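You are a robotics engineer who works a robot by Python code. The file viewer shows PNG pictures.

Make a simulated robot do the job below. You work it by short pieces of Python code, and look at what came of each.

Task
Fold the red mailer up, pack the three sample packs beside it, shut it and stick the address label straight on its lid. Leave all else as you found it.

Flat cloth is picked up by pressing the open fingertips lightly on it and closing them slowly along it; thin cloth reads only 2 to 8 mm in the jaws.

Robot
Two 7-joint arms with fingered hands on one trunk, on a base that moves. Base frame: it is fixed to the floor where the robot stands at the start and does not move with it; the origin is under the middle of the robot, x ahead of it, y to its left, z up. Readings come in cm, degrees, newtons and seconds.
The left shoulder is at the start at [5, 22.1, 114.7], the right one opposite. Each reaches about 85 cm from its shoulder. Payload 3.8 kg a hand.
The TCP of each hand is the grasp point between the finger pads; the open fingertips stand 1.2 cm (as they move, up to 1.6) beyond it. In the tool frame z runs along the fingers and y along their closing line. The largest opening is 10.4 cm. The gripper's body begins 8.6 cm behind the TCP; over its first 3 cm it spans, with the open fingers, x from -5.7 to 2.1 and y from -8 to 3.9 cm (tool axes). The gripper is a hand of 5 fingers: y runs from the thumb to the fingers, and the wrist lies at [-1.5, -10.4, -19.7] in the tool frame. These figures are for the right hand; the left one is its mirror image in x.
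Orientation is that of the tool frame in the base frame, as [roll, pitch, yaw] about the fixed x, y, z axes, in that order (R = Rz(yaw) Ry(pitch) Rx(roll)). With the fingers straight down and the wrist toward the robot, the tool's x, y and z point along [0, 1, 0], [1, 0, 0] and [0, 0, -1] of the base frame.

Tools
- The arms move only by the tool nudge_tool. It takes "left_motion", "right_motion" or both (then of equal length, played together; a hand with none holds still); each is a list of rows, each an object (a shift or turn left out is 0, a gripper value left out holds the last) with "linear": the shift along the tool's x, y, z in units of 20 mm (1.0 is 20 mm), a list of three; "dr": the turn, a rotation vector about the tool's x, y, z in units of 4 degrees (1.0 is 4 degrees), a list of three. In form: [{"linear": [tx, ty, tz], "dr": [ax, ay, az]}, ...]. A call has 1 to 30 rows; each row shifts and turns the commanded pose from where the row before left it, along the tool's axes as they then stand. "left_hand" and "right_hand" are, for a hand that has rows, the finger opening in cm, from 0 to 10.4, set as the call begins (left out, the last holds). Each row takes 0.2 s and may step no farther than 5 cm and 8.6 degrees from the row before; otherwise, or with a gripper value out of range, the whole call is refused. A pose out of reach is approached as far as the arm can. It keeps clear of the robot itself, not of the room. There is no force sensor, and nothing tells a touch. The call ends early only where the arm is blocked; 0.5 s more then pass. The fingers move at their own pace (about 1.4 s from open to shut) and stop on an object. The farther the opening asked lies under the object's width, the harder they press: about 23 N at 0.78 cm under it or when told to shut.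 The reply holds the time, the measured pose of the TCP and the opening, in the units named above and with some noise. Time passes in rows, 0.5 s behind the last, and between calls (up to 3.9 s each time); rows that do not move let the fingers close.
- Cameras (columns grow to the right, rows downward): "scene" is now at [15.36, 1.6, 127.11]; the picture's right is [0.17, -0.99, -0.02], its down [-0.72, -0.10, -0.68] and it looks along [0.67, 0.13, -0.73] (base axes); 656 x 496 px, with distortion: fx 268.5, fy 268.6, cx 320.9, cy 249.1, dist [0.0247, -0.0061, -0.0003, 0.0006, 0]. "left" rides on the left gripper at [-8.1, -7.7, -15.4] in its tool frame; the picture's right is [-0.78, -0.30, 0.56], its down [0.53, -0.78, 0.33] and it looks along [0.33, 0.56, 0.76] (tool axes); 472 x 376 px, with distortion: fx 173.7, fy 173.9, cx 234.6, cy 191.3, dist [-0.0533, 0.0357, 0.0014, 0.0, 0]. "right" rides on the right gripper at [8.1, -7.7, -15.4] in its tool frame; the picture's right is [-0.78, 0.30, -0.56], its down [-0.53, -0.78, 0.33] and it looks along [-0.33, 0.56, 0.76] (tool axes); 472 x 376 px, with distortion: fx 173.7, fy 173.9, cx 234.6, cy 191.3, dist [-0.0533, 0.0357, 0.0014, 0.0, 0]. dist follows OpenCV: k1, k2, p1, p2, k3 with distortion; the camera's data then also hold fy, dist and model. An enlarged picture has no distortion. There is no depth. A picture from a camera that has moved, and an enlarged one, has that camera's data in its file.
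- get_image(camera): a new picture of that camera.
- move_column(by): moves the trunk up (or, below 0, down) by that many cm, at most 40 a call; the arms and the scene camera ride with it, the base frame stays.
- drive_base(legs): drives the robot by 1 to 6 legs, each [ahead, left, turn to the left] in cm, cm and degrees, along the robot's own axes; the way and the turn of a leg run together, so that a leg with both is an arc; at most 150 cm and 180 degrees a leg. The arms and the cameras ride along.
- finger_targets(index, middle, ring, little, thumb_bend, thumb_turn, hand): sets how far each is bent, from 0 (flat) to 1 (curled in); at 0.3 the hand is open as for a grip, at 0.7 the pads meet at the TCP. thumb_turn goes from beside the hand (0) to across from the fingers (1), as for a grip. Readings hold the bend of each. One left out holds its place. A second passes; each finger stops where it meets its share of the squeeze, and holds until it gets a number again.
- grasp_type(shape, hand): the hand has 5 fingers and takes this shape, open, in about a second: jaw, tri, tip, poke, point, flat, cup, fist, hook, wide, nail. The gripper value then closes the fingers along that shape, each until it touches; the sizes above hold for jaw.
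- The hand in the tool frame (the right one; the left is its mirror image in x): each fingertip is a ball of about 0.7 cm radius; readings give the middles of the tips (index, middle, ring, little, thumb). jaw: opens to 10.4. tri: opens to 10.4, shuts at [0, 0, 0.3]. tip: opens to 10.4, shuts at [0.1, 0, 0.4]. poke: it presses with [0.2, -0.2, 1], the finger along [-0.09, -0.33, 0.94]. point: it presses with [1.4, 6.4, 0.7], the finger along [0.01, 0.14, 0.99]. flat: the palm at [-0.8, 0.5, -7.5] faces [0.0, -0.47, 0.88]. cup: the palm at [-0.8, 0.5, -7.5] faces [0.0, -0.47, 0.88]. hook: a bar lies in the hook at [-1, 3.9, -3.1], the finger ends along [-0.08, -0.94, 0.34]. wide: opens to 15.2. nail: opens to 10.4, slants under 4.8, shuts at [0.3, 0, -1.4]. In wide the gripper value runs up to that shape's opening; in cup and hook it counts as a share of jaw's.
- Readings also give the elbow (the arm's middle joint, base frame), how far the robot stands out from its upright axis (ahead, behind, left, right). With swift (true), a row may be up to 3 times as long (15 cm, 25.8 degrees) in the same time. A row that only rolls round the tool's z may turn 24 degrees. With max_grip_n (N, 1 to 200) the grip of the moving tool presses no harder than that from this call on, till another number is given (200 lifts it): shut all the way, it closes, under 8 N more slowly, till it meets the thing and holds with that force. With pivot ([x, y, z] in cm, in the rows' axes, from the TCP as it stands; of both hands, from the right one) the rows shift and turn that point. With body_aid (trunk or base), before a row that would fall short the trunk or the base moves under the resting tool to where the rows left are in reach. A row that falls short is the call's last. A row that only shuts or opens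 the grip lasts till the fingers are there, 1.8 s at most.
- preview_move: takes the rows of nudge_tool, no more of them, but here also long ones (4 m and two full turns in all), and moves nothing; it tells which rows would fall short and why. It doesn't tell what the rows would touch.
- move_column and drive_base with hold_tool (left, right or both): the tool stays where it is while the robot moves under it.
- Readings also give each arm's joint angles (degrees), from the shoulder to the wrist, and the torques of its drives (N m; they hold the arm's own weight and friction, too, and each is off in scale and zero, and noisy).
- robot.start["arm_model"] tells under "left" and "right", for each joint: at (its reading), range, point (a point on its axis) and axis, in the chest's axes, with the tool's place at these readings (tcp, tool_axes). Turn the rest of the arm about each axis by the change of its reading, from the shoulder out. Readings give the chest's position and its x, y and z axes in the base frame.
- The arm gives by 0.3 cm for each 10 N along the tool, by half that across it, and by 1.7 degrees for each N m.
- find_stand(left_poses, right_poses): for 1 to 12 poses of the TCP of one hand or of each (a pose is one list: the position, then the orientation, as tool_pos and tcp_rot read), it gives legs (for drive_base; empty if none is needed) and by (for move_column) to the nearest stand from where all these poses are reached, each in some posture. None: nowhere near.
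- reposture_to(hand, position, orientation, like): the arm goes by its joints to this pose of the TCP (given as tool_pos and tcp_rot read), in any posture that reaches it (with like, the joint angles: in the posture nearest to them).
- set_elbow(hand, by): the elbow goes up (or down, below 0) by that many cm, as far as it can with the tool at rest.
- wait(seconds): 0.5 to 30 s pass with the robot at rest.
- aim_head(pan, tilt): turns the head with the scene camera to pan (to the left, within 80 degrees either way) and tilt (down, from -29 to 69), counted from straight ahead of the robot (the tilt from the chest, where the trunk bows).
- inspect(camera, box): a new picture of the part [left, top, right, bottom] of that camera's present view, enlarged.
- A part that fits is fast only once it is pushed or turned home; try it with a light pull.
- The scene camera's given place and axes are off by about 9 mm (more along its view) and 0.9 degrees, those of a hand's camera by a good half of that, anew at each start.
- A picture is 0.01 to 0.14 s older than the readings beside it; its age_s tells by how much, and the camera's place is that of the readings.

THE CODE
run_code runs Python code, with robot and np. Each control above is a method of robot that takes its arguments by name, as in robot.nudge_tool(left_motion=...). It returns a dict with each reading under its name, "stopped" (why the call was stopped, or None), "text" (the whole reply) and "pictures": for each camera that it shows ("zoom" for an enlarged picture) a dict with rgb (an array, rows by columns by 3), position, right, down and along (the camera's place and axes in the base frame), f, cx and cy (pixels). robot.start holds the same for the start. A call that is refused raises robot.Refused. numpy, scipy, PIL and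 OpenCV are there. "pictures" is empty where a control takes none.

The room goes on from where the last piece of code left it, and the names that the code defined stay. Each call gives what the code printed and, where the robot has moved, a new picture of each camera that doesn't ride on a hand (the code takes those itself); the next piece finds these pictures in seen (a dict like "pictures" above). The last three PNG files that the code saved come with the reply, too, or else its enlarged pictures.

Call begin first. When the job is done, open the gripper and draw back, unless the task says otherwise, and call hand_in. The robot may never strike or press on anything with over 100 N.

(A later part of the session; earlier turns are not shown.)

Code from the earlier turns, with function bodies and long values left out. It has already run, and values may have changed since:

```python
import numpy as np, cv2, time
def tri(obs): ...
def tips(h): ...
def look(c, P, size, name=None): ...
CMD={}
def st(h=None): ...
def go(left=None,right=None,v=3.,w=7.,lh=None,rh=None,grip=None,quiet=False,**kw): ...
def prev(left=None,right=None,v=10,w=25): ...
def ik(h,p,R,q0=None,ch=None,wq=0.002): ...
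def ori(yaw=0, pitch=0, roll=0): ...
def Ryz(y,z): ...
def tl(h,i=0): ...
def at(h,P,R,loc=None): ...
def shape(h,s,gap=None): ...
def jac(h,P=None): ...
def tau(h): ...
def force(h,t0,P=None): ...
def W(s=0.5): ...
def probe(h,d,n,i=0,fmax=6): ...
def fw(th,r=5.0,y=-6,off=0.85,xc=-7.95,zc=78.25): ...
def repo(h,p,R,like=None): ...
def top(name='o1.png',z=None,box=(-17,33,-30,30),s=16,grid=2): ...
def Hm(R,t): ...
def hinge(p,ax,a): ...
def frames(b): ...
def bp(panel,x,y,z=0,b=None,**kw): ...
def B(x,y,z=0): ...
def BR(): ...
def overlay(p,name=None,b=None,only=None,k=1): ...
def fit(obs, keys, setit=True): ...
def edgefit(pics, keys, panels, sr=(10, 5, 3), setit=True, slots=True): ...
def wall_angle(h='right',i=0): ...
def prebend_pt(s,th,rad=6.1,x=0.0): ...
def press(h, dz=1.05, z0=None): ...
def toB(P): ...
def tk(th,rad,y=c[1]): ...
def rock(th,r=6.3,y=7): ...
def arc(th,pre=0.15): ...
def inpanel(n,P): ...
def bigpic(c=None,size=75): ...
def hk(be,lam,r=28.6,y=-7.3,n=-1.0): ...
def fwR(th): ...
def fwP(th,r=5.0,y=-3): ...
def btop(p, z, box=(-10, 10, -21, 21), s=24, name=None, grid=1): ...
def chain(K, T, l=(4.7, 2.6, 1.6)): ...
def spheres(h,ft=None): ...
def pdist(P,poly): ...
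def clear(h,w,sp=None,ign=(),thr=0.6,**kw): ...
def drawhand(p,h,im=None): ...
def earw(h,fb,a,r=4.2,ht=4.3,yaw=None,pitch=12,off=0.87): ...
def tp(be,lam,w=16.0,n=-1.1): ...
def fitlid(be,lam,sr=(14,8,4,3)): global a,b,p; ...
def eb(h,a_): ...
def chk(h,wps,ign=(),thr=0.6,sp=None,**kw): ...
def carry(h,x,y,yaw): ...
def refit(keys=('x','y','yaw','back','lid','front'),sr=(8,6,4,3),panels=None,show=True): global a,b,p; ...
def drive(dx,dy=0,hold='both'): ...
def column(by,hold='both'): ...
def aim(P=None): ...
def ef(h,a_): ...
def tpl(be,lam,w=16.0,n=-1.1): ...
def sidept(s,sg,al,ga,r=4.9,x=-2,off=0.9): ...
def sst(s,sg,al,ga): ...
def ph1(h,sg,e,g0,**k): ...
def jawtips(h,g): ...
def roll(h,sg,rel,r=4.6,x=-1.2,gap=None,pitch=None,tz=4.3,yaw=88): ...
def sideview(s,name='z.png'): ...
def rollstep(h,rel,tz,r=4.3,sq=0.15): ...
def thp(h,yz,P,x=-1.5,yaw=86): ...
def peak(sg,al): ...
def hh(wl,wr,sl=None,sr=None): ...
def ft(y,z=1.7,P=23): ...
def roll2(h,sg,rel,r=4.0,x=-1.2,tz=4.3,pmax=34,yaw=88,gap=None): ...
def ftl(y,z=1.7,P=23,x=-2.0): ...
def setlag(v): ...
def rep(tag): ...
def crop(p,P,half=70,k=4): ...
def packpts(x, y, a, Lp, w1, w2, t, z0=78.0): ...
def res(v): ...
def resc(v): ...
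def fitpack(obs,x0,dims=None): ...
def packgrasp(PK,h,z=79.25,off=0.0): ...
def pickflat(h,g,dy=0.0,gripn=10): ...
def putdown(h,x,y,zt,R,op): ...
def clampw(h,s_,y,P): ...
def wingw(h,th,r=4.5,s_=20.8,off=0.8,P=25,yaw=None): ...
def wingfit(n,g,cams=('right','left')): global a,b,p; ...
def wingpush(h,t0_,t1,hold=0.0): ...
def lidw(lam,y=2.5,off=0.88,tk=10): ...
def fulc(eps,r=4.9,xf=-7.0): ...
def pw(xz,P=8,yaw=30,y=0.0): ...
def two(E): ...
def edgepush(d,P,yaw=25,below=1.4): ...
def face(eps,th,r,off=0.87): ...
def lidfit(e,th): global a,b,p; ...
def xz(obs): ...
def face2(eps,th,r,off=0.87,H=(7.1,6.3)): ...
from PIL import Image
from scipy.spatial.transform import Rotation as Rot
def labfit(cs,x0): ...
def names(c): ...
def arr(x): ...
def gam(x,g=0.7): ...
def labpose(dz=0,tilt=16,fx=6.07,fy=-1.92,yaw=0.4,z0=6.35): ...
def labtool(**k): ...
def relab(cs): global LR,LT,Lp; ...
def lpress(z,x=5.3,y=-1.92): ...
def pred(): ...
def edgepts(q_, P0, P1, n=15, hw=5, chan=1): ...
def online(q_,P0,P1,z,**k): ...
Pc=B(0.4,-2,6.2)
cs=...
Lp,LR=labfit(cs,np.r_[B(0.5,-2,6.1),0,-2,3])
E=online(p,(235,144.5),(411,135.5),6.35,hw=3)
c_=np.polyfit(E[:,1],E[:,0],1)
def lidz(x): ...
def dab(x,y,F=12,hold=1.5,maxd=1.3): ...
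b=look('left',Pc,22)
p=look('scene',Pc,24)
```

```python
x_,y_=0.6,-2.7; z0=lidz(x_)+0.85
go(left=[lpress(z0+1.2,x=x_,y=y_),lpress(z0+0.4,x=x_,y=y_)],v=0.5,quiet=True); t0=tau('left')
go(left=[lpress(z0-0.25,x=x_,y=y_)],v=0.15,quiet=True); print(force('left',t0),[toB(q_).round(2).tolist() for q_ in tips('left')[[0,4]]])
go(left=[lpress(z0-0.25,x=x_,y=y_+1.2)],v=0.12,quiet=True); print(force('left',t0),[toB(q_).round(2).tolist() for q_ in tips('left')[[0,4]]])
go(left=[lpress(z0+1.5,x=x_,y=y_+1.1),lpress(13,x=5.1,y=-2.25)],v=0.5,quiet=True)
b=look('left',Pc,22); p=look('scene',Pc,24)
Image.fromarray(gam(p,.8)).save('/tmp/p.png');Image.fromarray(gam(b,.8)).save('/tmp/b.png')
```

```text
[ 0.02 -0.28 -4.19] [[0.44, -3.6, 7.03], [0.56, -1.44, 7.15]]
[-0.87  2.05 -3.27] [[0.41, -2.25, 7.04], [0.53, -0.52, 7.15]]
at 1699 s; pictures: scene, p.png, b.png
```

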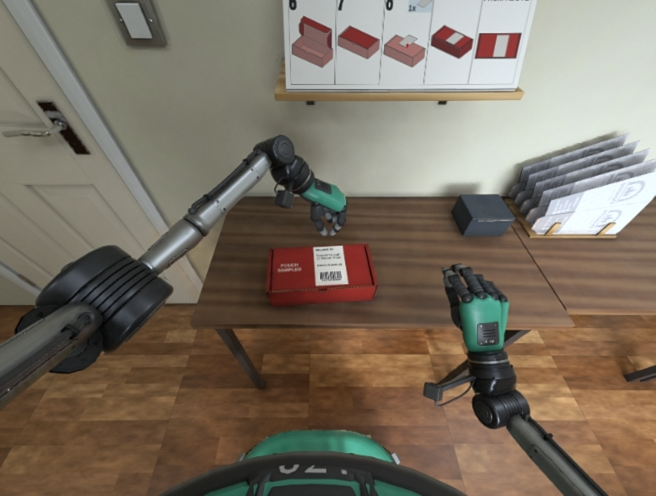

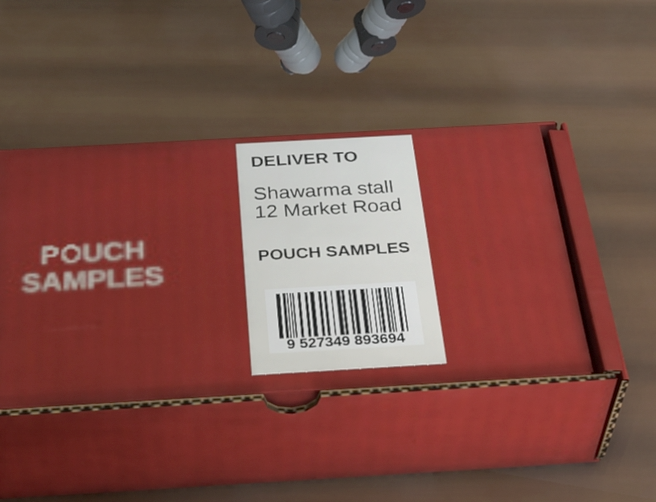

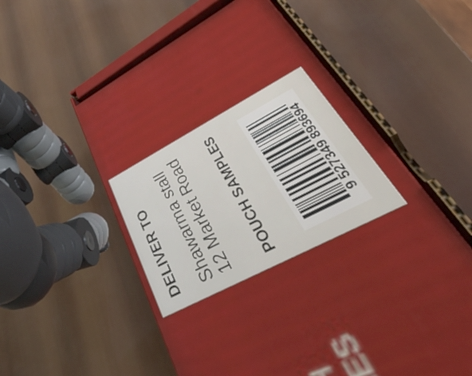

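```python
Pl,Rl=CMD['left']
wl=[(Pl+[-2,6,5],Rl),(np.array([-8,17,100.0]),ori(-60,10)),(np.array([-15,24,101.0]),ori(-40,20))]
wr=[(np.array([-12,-30,99.0]),ori(0,60)),(np.array([-15,-32,101.0]),ori(10,45))]
print(prev(left=wl)); print(prev(right=wr))
for w_ in wl: print(ik('left',*w_))
for w_ in wr: print(ik('right',*w_))
```

```text
every row is in reach
left fingertips at the last pose, as now bent (base frame): [[27.1, 40.7, 101.0], [24.6, 42.6, 105.3], [24.6, 44.3, 105.9], [24.7, 45.5, 106.5], [25.3, 41.4, 100.4]]
None
every row is in reach
right fingertips at the last pose, as now bent (base frame): [[47.0, -10.1, 101.5], [48.0, -11.6, 101.6], [44.2, -15.8, 104.4], [44.3, -17.0, 104.9], [46.0, -11.8, 99.9]]
None
(array([ 53.03,  17.59, -40.69,  73.99,  71.77, -83.  , -51.43]), np.float64(0.0004193119555105783))
(array([  6.  ,  25.74,   7.36, 124.43,  65.2 , -91.47, -36.65]), np.float64(0.0014303437811414128))
(array([-10.13,  -0.51,  37.05, 141.74,  61.99, -97.78, -45.6 ]), np.float64(0.0015012560434681276))
(array([-50.8 ,  20.22,  10.66, 134.67,  43.67,  16.24, -22.84]), np.float64(0.0011161057892425743))
(array([-65.  ,  31.18,  31.93, 143.  , -30.5 ,   2.9 ,  71.84]), np.float64(0.47948761141573276))
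at 1699 s; pictures: scene
```

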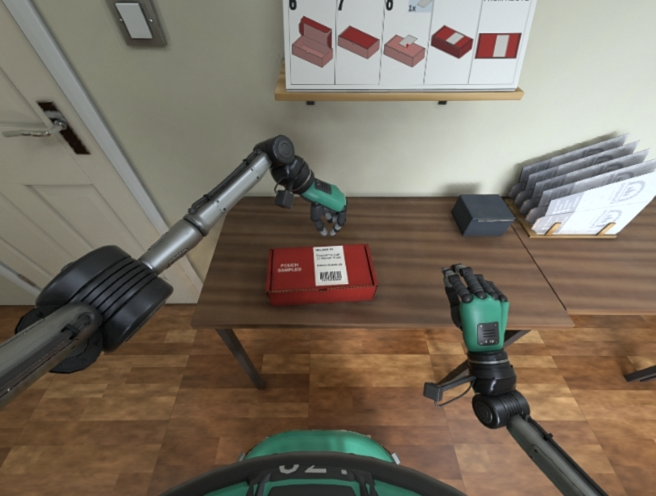

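```python
go(left=wl[:2],v=2,w=4)
go(right=[(np.array([-8,-34,98.0]),ori(0,65))],v=1.5,w=3)
shape('left','jaw',10.4); shape('right','jaw',10.4)
W(25); st()
p=look('scene',B(0,0,4),36); b=look('left',B(0,0,4),36); a=look('scene',np.array([20,-66,86.]),50)
Image.fromarray(gam(p,.8)).save('/tmp/p.png');Image.fromarray(gam(b,.8)).save('/tmp/b.png');Image.fromarray(gam(a,.9)).save('/tmp/a.png')
```

```text
left pos [-7.86 17.5  99.9 ] rpy [169.8   0.   29.9] err [ 0.14  0.5  -0.1 ] [-0.2 -0.1 -0.1] gap 0.7 q [  5.  57.  -5. 124.  83. -64. -30.]
right pos [ -8.06 -33.79  98.02] rpy [114.8   0.1  90.3] err [-0.06  0.21  0.02] [-0.1 -0.2  0.3] gap 0.89 q [-43.  32.   9. 123.  50.  26. -20.]
left jaw [[-0.6, 5.69, 0.32], [1.06, 5.99, 0.45], [2.88, 6.01, 0.06], [4.33, 5.7, -1.86], [0.0, -5.9, 0.07]] 9.6
right jaw [[0.61, 5.78, 0.34], [-1.07, 5.8, 0.41], [-2.77, 6.02, -0.04], [-4.37, 5.7, -1.91], [-0.02, -5.83, 0.16]] 10.38
left pos [-7.87 17.5  99.9 ] rpy [169.8   0.   29.9] err [ 0.13  0.5  -0.1 ] [-0.2 -0.1 -0.1] gap 9.6 q [  5.  57.  -5. 124.  83. -64. -30.]
right pos [ -8.01 -33.77  98.03] rpy [114.8   0.1  90.4] err [-0.01  0.23  0.03] [-0.1 -0.2  0.4] gap 10.38 q [-43.  32.   9. 123.  50.  26. -20.]
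at 1739 s; pictures: scene, p.png, b.png, a.png
```

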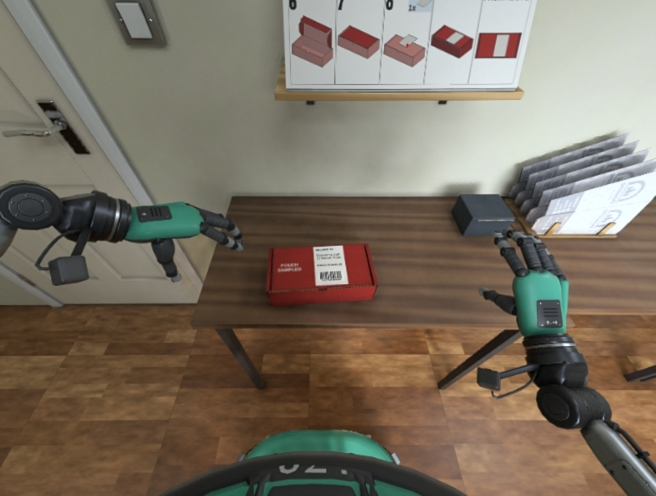

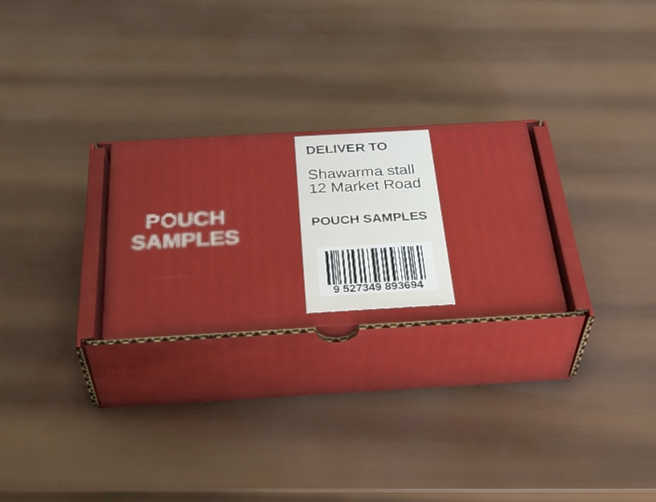

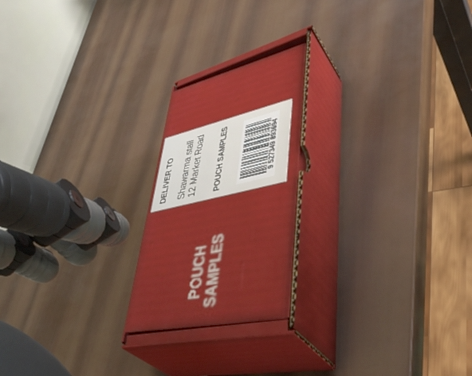

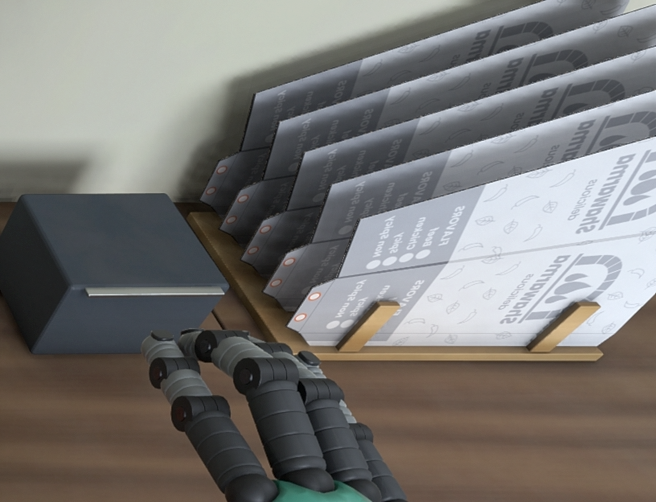

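Request:
hand_in()

```text
Handed in.
```

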